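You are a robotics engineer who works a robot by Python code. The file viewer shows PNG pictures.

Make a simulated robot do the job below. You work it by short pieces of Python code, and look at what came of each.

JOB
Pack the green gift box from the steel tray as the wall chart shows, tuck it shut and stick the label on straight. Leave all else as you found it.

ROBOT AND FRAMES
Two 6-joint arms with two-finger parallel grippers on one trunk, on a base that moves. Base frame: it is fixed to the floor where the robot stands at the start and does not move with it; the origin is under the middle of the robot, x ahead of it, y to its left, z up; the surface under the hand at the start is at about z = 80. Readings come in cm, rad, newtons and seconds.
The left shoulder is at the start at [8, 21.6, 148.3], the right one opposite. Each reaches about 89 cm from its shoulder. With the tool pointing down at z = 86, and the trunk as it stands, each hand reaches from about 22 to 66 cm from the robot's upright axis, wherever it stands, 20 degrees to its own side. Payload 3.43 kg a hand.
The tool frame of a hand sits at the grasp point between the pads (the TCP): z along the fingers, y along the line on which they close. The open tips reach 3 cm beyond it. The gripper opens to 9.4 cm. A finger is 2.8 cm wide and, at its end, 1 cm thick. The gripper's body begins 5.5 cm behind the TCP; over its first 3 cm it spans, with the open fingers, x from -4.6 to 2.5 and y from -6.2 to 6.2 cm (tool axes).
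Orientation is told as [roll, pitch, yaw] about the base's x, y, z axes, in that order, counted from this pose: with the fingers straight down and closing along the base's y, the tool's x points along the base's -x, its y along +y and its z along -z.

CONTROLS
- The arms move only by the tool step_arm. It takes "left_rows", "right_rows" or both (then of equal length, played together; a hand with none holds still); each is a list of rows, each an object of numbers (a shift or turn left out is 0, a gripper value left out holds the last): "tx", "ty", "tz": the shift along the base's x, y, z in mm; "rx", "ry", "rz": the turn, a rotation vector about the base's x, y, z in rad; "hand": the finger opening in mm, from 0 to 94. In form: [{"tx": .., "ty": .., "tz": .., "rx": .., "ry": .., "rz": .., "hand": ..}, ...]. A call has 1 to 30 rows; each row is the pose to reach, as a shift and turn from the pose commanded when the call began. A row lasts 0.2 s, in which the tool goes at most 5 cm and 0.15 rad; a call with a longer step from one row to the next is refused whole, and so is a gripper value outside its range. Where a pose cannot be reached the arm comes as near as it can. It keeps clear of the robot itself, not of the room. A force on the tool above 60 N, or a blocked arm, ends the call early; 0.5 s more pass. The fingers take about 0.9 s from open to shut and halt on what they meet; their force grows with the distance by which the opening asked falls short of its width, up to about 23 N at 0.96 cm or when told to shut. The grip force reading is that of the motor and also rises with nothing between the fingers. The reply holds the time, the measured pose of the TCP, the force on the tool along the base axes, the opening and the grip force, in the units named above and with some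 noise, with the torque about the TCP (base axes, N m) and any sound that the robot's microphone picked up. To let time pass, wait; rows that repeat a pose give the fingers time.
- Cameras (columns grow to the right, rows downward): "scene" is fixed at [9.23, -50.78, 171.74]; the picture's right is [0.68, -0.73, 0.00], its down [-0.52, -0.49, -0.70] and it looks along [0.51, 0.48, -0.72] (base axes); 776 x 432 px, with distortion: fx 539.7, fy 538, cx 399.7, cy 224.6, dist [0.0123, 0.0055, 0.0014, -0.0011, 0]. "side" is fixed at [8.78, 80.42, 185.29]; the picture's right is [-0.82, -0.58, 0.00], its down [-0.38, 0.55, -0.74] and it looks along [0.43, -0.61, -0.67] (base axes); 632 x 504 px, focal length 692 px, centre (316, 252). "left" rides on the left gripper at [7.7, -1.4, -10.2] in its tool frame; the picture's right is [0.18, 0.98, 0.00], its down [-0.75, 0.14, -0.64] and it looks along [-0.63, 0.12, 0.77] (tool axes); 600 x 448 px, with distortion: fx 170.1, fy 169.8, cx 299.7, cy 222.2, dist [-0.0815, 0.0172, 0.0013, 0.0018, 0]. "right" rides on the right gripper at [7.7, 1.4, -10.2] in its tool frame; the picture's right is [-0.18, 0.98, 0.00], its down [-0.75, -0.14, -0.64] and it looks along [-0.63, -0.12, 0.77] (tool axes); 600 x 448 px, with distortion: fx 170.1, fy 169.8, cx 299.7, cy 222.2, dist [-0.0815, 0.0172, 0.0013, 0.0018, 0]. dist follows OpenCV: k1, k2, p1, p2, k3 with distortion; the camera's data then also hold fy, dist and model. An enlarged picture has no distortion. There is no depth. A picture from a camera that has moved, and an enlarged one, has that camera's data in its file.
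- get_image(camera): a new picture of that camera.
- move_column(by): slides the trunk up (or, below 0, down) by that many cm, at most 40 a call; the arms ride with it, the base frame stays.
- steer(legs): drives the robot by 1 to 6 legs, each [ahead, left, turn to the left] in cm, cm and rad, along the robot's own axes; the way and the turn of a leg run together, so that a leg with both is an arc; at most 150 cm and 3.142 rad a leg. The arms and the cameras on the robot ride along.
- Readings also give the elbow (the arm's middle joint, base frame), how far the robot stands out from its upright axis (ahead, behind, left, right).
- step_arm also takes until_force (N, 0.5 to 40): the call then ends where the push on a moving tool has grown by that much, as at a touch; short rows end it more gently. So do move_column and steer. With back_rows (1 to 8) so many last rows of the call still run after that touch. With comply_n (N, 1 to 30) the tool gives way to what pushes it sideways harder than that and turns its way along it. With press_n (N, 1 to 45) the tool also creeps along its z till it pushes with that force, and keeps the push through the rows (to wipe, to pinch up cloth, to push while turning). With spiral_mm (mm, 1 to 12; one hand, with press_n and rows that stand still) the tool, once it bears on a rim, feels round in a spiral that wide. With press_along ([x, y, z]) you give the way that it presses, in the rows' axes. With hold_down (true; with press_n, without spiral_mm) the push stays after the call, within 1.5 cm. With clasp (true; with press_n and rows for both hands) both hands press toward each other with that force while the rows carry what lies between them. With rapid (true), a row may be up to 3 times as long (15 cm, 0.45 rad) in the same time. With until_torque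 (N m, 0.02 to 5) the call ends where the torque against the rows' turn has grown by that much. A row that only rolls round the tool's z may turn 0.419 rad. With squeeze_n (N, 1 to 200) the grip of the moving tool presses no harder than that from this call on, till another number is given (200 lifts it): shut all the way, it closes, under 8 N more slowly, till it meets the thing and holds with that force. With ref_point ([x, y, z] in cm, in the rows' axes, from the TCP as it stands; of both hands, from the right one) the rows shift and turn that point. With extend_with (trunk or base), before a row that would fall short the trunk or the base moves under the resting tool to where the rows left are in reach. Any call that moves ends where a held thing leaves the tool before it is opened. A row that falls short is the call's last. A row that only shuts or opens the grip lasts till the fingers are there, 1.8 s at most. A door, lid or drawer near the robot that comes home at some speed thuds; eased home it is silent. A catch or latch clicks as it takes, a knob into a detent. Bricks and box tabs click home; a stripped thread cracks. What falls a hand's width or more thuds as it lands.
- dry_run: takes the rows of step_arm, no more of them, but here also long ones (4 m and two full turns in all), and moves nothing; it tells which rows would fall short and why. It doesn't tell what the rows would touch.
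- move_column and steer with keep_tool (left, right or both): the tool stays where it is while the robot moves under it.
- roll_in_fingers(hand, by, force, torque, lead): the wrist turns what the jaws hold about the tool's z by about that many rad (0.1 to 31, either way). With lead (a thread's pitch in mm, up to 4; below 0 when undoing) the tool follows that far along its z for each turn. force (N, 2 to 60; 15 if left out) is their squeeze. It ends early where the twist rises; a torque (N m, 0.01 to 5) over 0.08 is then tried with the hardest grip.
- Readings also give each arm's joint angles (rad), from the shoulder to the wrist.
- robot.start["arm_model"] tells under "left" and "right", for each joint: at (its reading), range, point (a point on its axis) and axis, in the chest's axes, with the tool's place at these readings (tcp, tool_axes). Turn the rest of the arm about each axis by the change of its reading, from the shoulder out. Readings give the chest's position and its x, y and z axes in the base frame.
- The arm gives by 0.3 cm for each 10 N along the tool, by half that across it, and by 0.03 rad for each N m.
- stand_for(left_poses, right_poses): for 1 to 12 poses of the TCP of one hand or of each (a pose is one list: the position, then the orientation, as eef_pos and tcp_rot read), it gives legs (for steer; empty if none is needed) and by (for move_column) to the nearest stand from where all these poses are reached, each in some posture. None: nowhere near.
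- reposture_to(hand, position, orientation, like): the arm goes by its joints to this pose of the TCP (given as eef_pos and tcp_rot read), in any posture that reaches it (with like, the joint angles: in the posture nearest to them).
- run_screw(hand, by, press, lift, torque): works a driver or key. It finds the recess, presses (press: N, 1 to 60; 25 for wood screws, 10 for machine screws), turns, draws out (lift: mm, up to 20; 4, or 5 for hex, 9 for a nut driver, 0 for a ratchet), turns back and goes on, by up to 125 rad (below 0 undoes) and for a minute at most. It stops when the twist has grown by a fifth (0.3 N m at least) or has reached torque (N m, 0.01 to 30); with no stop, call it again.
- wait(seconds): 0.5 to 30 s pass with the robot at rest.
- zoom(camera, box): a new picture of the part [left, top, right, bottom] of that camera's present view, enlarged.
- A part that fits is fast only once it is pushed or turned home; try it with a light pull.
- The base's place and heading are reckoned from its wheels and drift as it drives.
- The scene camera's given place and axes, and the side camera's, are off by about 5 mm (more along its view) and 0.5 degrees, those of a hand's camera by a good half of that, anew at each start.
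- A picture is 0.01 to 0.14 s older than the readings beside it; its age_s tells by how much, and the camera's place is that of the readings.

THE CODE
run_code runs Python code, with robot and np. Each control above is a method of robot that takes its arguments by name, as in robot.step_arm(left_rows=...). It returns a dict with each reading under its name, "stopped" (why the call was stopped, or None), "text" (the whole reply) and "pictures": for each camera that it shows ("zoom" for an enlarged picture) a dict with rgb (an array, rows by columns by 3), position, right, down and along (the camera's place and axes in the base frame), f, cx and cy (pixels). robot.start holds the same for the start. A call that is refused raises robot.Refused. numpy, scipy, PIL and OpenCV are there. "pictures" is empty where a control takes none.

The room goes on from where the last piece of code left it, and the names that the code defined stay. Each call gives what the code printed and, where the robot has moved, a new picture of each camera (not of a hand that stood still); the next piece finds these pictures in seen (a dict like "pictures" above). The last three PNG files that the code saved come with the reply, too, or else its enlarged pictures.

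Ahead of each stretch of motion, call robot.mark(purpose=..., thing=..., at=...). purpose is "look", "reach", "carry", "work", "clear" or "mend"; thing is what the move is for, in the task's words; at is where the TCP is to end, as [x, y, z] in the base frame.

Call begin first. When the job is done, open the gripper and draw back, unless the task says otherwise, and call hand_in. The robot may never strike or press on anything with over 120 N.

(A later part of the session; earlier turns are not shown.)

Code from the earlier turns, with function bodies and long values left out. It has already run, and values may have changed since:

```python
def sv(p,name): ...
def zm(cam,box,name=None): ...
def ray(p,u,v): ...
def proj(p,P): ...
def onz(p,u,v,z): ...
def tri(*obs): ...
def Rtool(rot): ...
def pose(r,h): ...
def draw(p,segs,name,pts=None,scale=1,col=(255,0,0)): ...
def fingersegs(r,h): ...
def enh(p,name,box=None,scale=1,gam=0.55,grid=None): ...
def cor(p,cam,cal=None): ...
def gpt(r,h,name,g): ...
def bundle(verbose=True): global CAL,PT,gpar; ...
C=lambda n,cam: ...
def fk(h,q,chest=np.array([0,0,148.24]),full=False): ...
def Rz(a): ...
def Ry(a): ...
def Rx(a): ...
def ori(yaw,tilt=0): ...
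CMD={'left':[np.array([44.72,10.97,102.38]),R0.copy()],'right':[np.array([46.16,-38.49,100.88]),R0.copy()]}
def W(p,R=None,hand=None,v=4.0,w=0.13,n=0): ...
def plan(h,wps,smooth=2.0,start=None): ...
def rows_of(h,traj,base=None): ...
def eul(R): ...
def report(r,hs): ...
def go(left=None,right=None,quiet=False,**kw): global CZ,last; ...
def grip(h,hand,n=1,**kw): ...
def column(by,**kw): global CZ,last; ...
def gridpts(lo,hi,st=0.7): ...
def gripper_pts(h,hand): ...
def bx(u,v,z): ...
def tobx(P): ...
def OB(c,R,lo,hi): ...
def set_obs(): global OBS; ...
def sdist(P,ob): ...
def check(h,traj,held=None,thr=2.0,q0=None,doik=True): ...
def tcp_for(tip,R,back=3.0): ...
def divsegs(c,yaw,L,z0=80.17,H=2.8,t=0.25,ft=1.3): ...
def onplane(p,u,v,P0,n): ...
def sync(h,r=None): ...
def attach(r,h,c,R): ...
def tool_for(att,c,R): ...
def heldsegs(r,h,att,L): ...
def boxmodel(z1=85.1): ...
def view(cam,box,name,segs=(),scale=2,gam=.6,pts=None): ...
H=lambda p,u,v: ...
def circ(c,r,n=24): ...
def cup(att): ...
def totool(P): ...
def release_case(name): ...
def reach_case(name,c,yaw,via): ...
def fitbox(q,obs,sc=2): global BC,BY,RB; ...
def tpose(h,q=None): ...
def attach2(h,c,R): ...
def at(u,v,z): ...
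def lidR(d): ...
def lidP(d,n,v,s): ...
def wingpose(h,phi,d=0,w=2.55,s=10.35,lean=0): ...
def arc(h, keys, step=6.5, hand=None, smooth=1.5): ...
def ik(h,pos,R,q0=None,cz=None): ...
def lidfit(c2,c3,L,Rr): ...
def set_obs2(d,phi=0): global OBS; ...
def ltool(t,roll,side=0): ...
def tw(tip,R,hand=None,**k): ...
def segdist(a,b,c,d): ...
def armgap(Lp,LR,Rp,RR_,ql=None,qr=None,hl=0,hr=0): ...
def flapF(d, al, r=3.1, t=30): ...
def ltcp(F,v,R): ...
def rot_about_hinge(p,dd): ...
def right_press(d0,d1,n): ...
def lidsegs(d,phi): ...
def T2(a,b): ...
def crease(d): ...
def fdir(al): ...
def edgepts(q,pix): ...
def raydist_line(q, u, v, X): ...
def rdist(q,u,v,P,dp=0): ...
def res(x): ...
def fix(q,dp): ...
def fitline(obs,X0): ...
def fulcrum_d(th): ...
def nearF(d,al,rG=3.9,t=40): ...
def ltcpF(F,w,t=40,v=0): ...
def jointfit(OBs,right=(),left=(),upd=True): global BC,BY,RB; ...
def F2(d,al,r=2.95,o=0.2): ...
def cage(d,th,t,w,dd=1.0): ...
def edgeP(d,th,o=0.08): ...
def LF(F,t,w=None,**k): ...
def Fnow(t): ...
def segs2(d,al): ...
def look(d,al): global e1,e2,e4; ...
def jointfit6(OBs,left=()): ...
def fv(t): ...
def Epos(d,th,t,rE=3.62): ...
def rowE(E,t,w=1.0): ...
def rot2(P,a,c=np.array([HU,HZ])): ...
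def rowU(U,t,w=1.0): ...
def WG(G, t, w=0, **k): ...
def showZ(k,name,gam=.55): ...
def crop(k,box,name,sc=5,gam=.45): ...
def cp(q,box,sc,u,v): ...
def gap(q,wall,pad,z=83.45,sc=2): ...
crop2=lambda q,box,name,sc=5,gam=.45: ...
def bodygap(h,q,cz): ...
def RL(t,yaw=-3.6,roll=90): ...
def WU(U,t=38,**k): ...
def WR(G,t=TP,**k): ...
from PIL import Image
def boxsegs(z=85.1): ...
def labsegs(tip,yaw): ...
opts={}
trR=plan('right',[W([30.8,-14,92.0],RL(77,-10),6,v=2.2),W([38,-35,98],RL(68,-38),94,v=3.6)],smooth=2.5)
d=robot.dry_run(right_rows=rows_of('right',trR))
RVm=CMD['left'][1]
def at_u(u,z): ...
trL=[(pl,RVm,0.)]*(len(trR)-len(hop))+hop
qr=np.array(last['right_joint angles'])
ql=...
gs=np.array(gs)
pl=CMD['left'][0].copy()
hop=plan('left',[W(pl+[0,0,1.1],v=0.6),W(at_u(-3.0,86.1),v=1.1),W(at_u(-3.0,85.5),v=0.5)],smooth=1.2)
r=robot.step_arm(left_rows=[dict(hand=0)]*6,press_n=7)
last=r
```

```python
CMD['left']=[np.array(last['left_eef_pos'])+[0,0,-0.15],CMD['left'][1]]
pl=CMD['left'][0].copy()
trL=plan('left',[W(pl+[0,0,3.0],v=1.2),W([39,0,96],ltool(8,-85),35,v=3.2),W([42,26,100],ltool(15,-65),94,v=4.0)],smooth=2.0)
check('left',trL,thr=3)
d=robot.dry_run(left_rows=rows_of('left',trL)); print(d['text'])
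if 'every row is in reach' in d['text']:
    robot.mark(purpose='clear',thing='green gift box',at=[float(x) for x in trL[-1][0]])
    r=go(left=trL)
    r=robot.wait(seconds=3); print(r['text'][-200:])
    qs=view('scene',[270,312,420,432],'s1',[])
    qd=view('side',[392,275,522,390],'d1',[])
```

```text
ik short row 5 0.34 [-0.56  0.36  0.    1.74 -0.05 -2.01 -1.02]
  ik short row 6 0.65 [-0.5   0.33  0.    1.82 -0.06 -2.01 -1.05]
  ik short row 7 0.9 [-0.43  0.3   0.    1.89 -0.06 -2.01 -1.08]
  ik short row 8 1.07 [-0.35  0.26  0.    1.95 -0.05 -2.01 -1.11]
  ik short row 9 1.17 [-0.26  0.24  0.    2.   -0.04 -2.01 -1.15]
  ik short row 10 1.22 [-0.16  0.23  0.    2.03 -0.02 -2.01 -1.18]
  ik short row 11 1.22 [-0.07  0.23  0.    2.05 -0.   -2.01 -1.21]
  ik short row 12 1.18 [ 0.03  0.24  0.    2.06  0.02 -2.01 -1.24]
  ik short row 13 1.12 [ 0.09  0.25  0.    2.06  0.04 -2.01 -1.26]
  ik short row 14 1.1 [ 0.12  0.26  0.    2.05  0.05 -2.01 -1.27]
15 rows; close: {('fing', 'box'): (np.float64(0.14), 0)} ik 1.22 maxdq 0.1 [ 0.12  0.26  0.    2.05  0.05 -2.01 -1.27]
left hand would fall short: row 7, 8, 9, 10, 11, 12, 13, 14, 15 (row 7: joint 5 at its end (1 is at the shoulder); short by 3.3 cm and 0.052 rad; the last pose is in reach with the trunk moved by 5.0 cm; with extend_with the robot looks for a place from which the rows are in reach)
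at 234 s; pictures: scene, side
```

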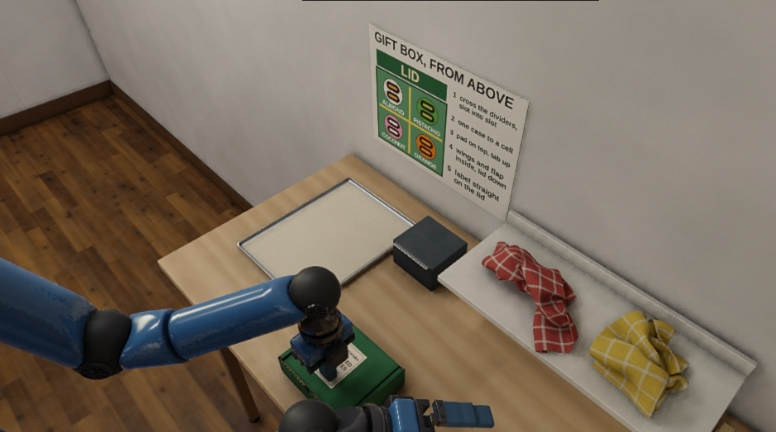

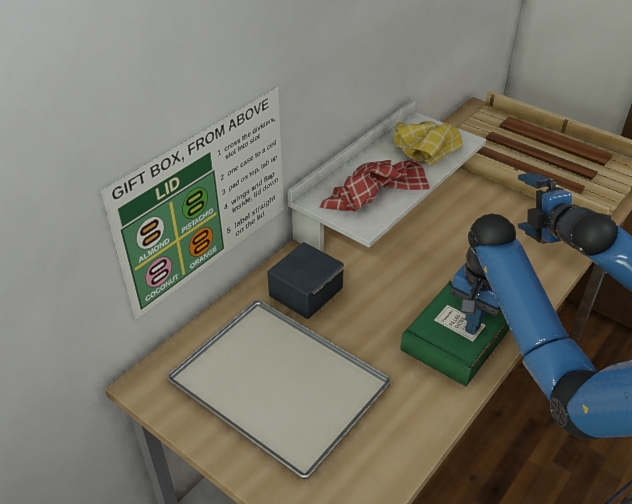

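```python
trL=plan('left',[W(pl+[0,0,2.5],v=1.2),W([39.5,-1,95],ltool(20,-88),30,v=3.2),W([44,26,99],ltool(35,-80),94,v=4.0)],smooth=2.0)
check('left',trL,thr=3)
d=robot.dry_run(left_rows=rows_of('left',trL)); print(d['text'])
if 'every row is in reach' in d['text']:
    robot.mark(purpose='clear',thing='green gift box',at=[float(x) for x in trL[-1][0]])
    r=go(left=trL)
    r=robot.wait(seconds=3); print(r['text'][-200:])
    qs=view('scene',[270,312,420,432],'s1',[])
    qd=view('side',[392,275,522,390],'d1',[])
```

```text
14 rows; close: {('fing', 'box'): (np.float64(0.16), 0)} ik 0.0 maxdq 0.13 [ 0.14  0.12  0.    2.13  0.11 -1.64 -1.54]
every row is in reach
left pos [43.69 25.92 98.75] rpy [ 35.01  -5.9  -84.4 ] err [-0.31 -0.08 -0.25] [-0.14 -0.43  0.08] open 9.37 grip 0.3 F [0.5, -0.7, -0.4] q [ 0.14  0.1   0.    2.14  0.11 -1.63 -1.54]
t 236.8 chest [-10.33, -0.04, 134.43] stopped None []
.4]
robot x, y, heading: [-10.43, 0.31, -0.0]
stands out: [60.6, 37.6, 36.3, 39.2]
chest position: [-10.33, -0.03, 134.43]
chest axes: [[1.0, 0.0004, -0.0002], [-0.0004, 1.0, 0.0], [0.0002, 0.0, 1.0]]
at 240 s; pictures: scene, left, side, s1.png, d1.png
```

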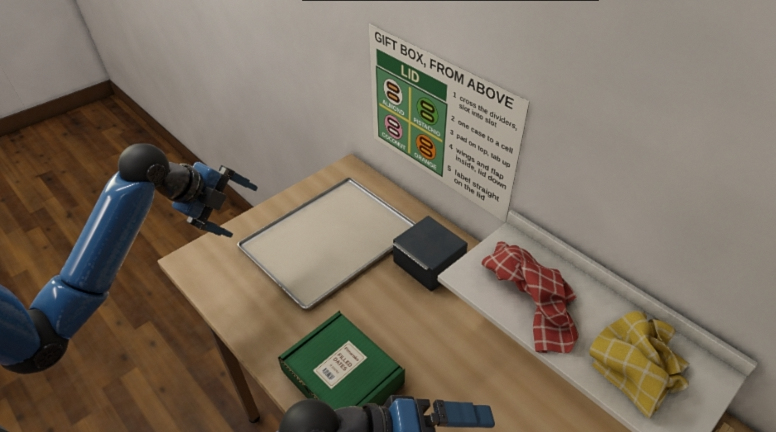

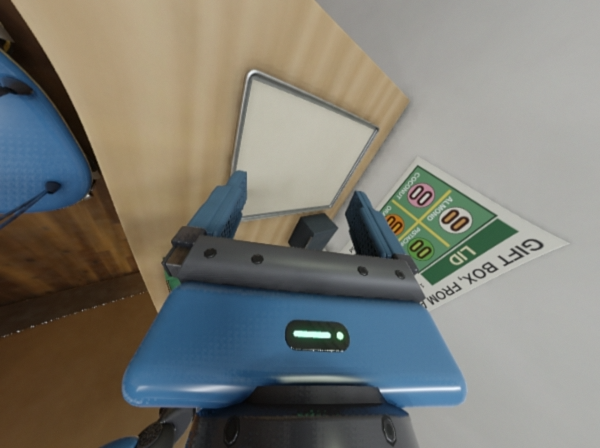

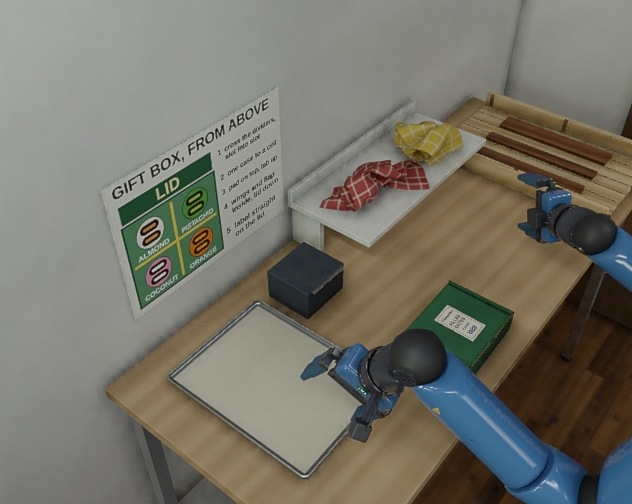

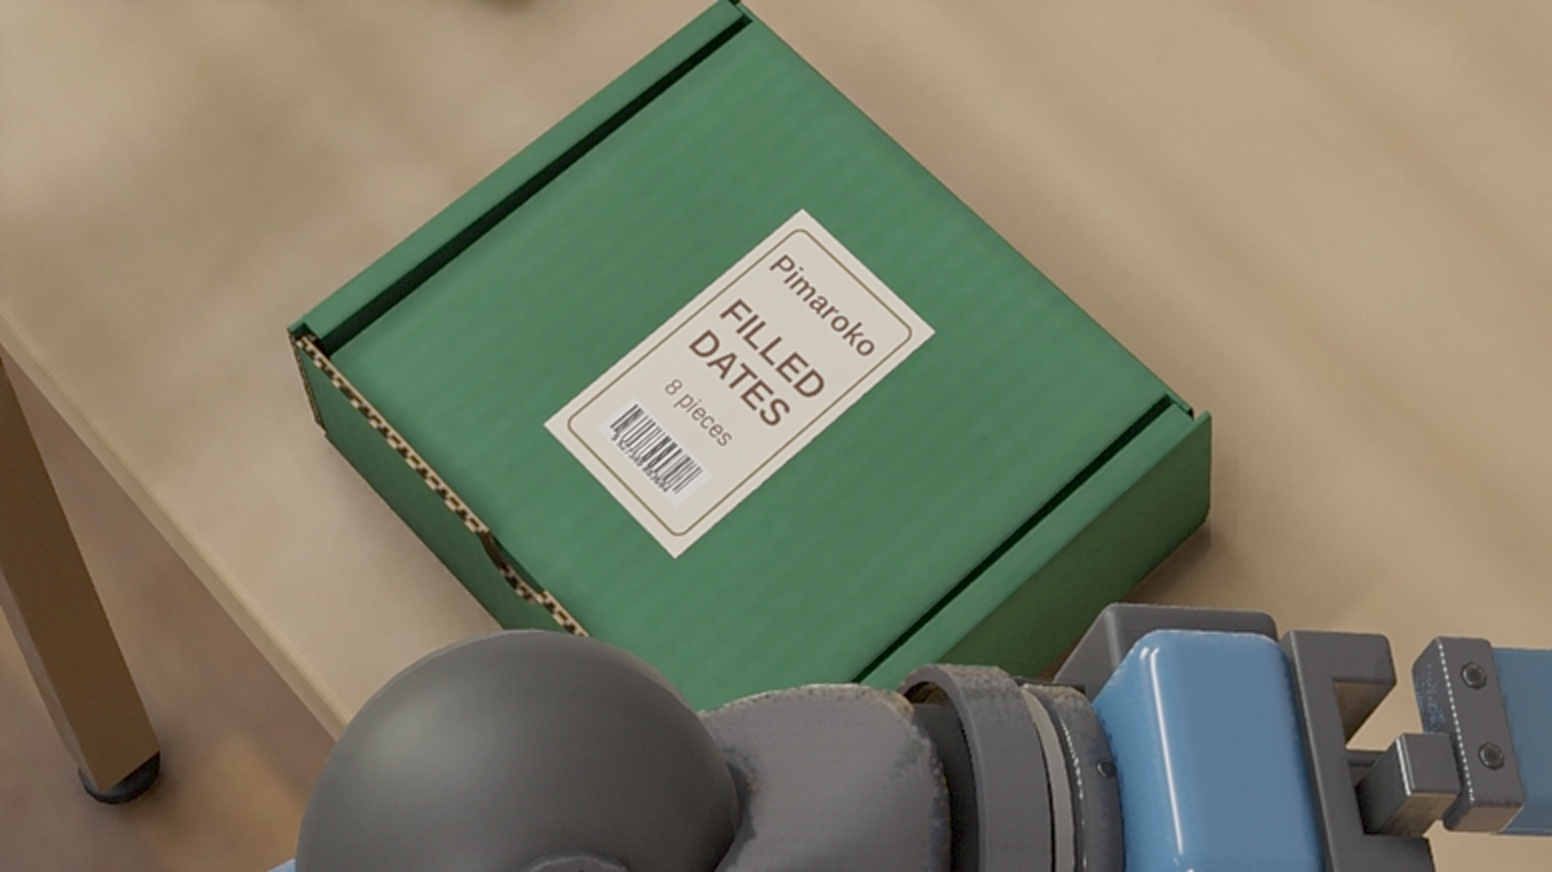

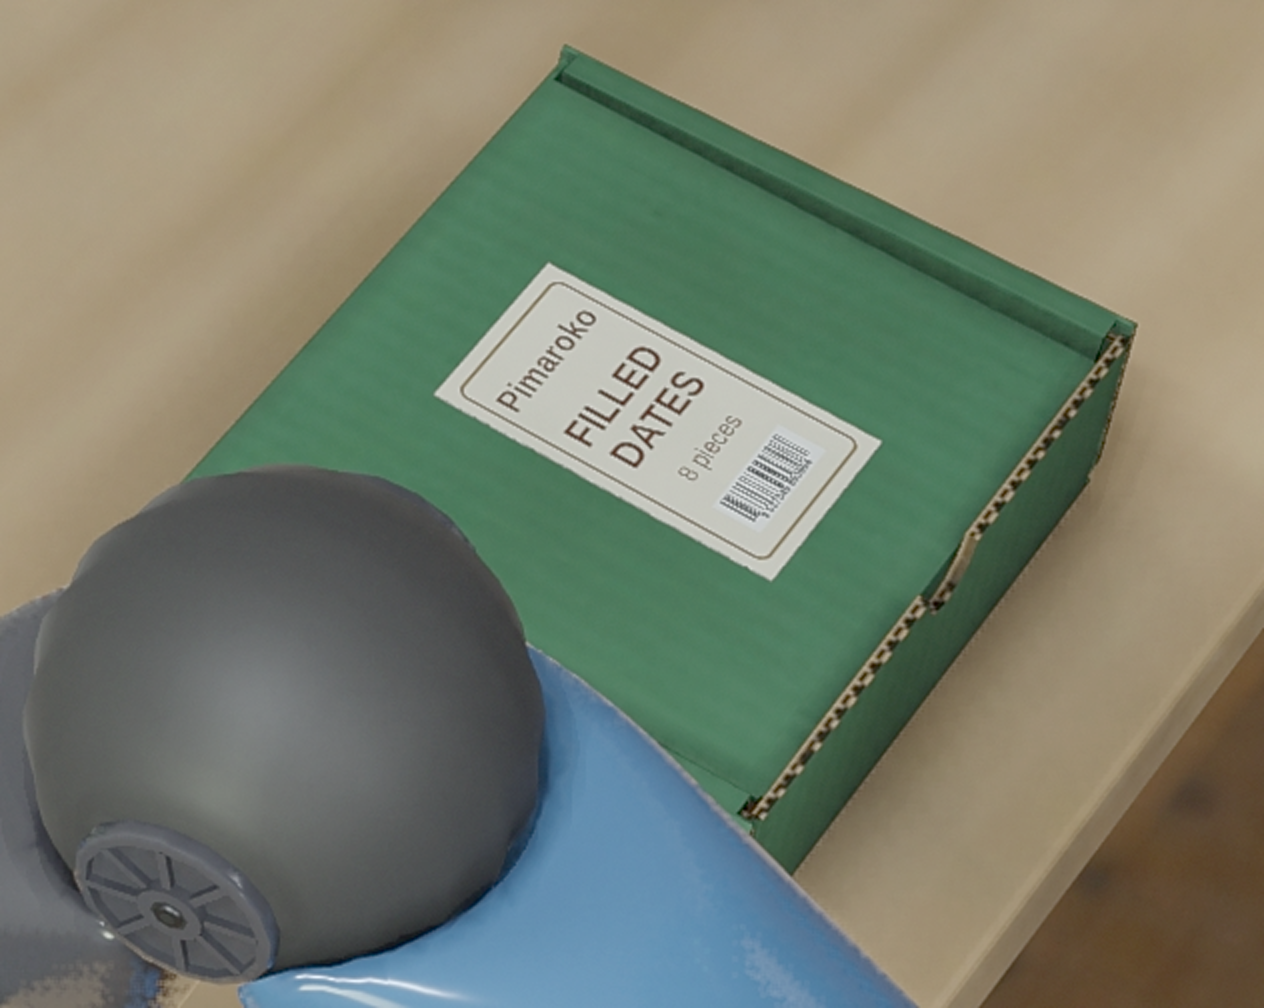

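```python
C={'farL':((802,209),(434,394)),'farR':((935,331),(548,263)),'nearR':((676,558),(882,441)),'nearL':((544,424),(772,581))}
P={}
for k,(a,b) in C.items():
    X,e=tri(H(qs,*a),H(qd,*b)); P[k]=tobx(X); print(k,P[k],e)
ax=(P['farL']+P['farR']-P['nearL']-P['nearR'])/2
print('label yaw vs box',np.degrees(np.arctan2(ax[1],ax[0])),'centre',np.mean(list(P.values()),0))
for k,(a,b) in {'box farR':((1210,413),(566,45)),'box nearL':((288,329),(752,822))}.items():
    X,e=tri(H(qs,*a),H(qd,*b)); print(k,tobx(X),e)
for c in ('scene','side'):
    a=robot.start['pictures'][c]['rgb']; b=robot.get_image(camera=c)['pictures'][c]['rgb']
    Image.fromarray(np.hstack([a,b])).save(f'cmp_{c}.png')
```

```text
farL [ 4.02  2.52 85.21] [0.01 0.01]
farR [ 4.04 -2.48 85.24] [0. 0.]
nearR [-4.36 -2.53 84.96] [0.01 0.01]
nearL [-4.38  2.5  84.92] [0.01 0.01]
label yaw vs box 0.2333330098062466 centre [-0.17  0.   85.08]
box farR [ 7.28 -8.89 85.25] [0.01 0.01]
box nearL [-7.34  8.85 85.28] [0.02 0.02]
at 240 s; pictures: cmp_scene.png, cmp_side.png
```

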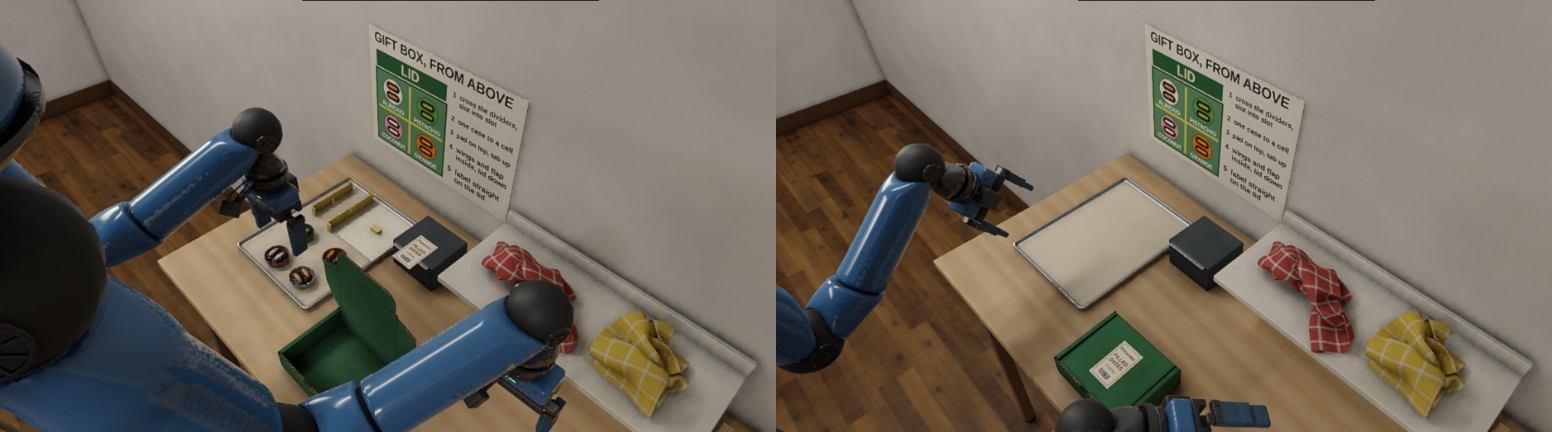

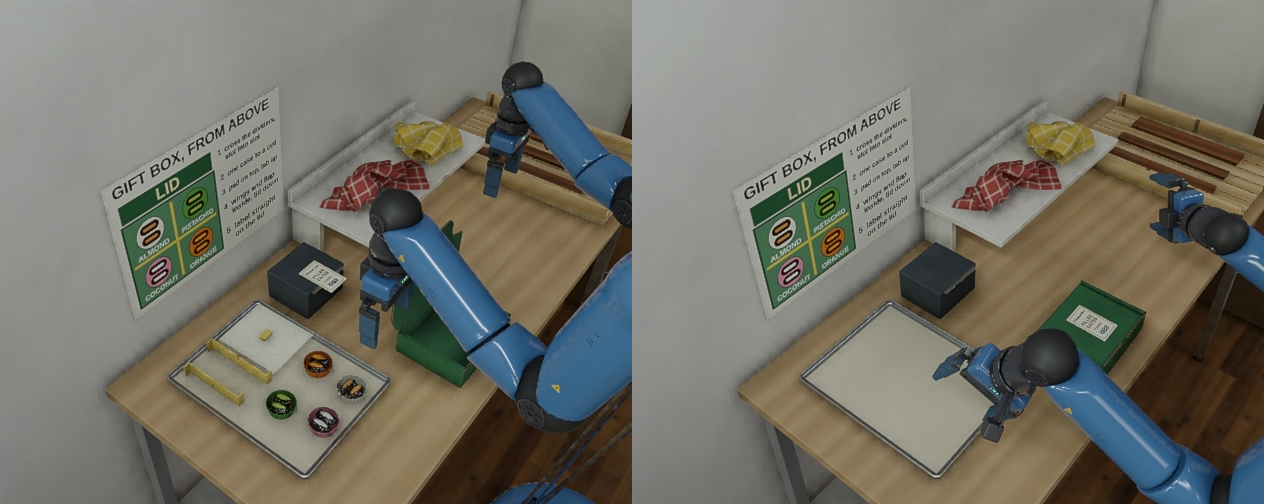

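Request:
hand_in()

```text
Handed in.
```

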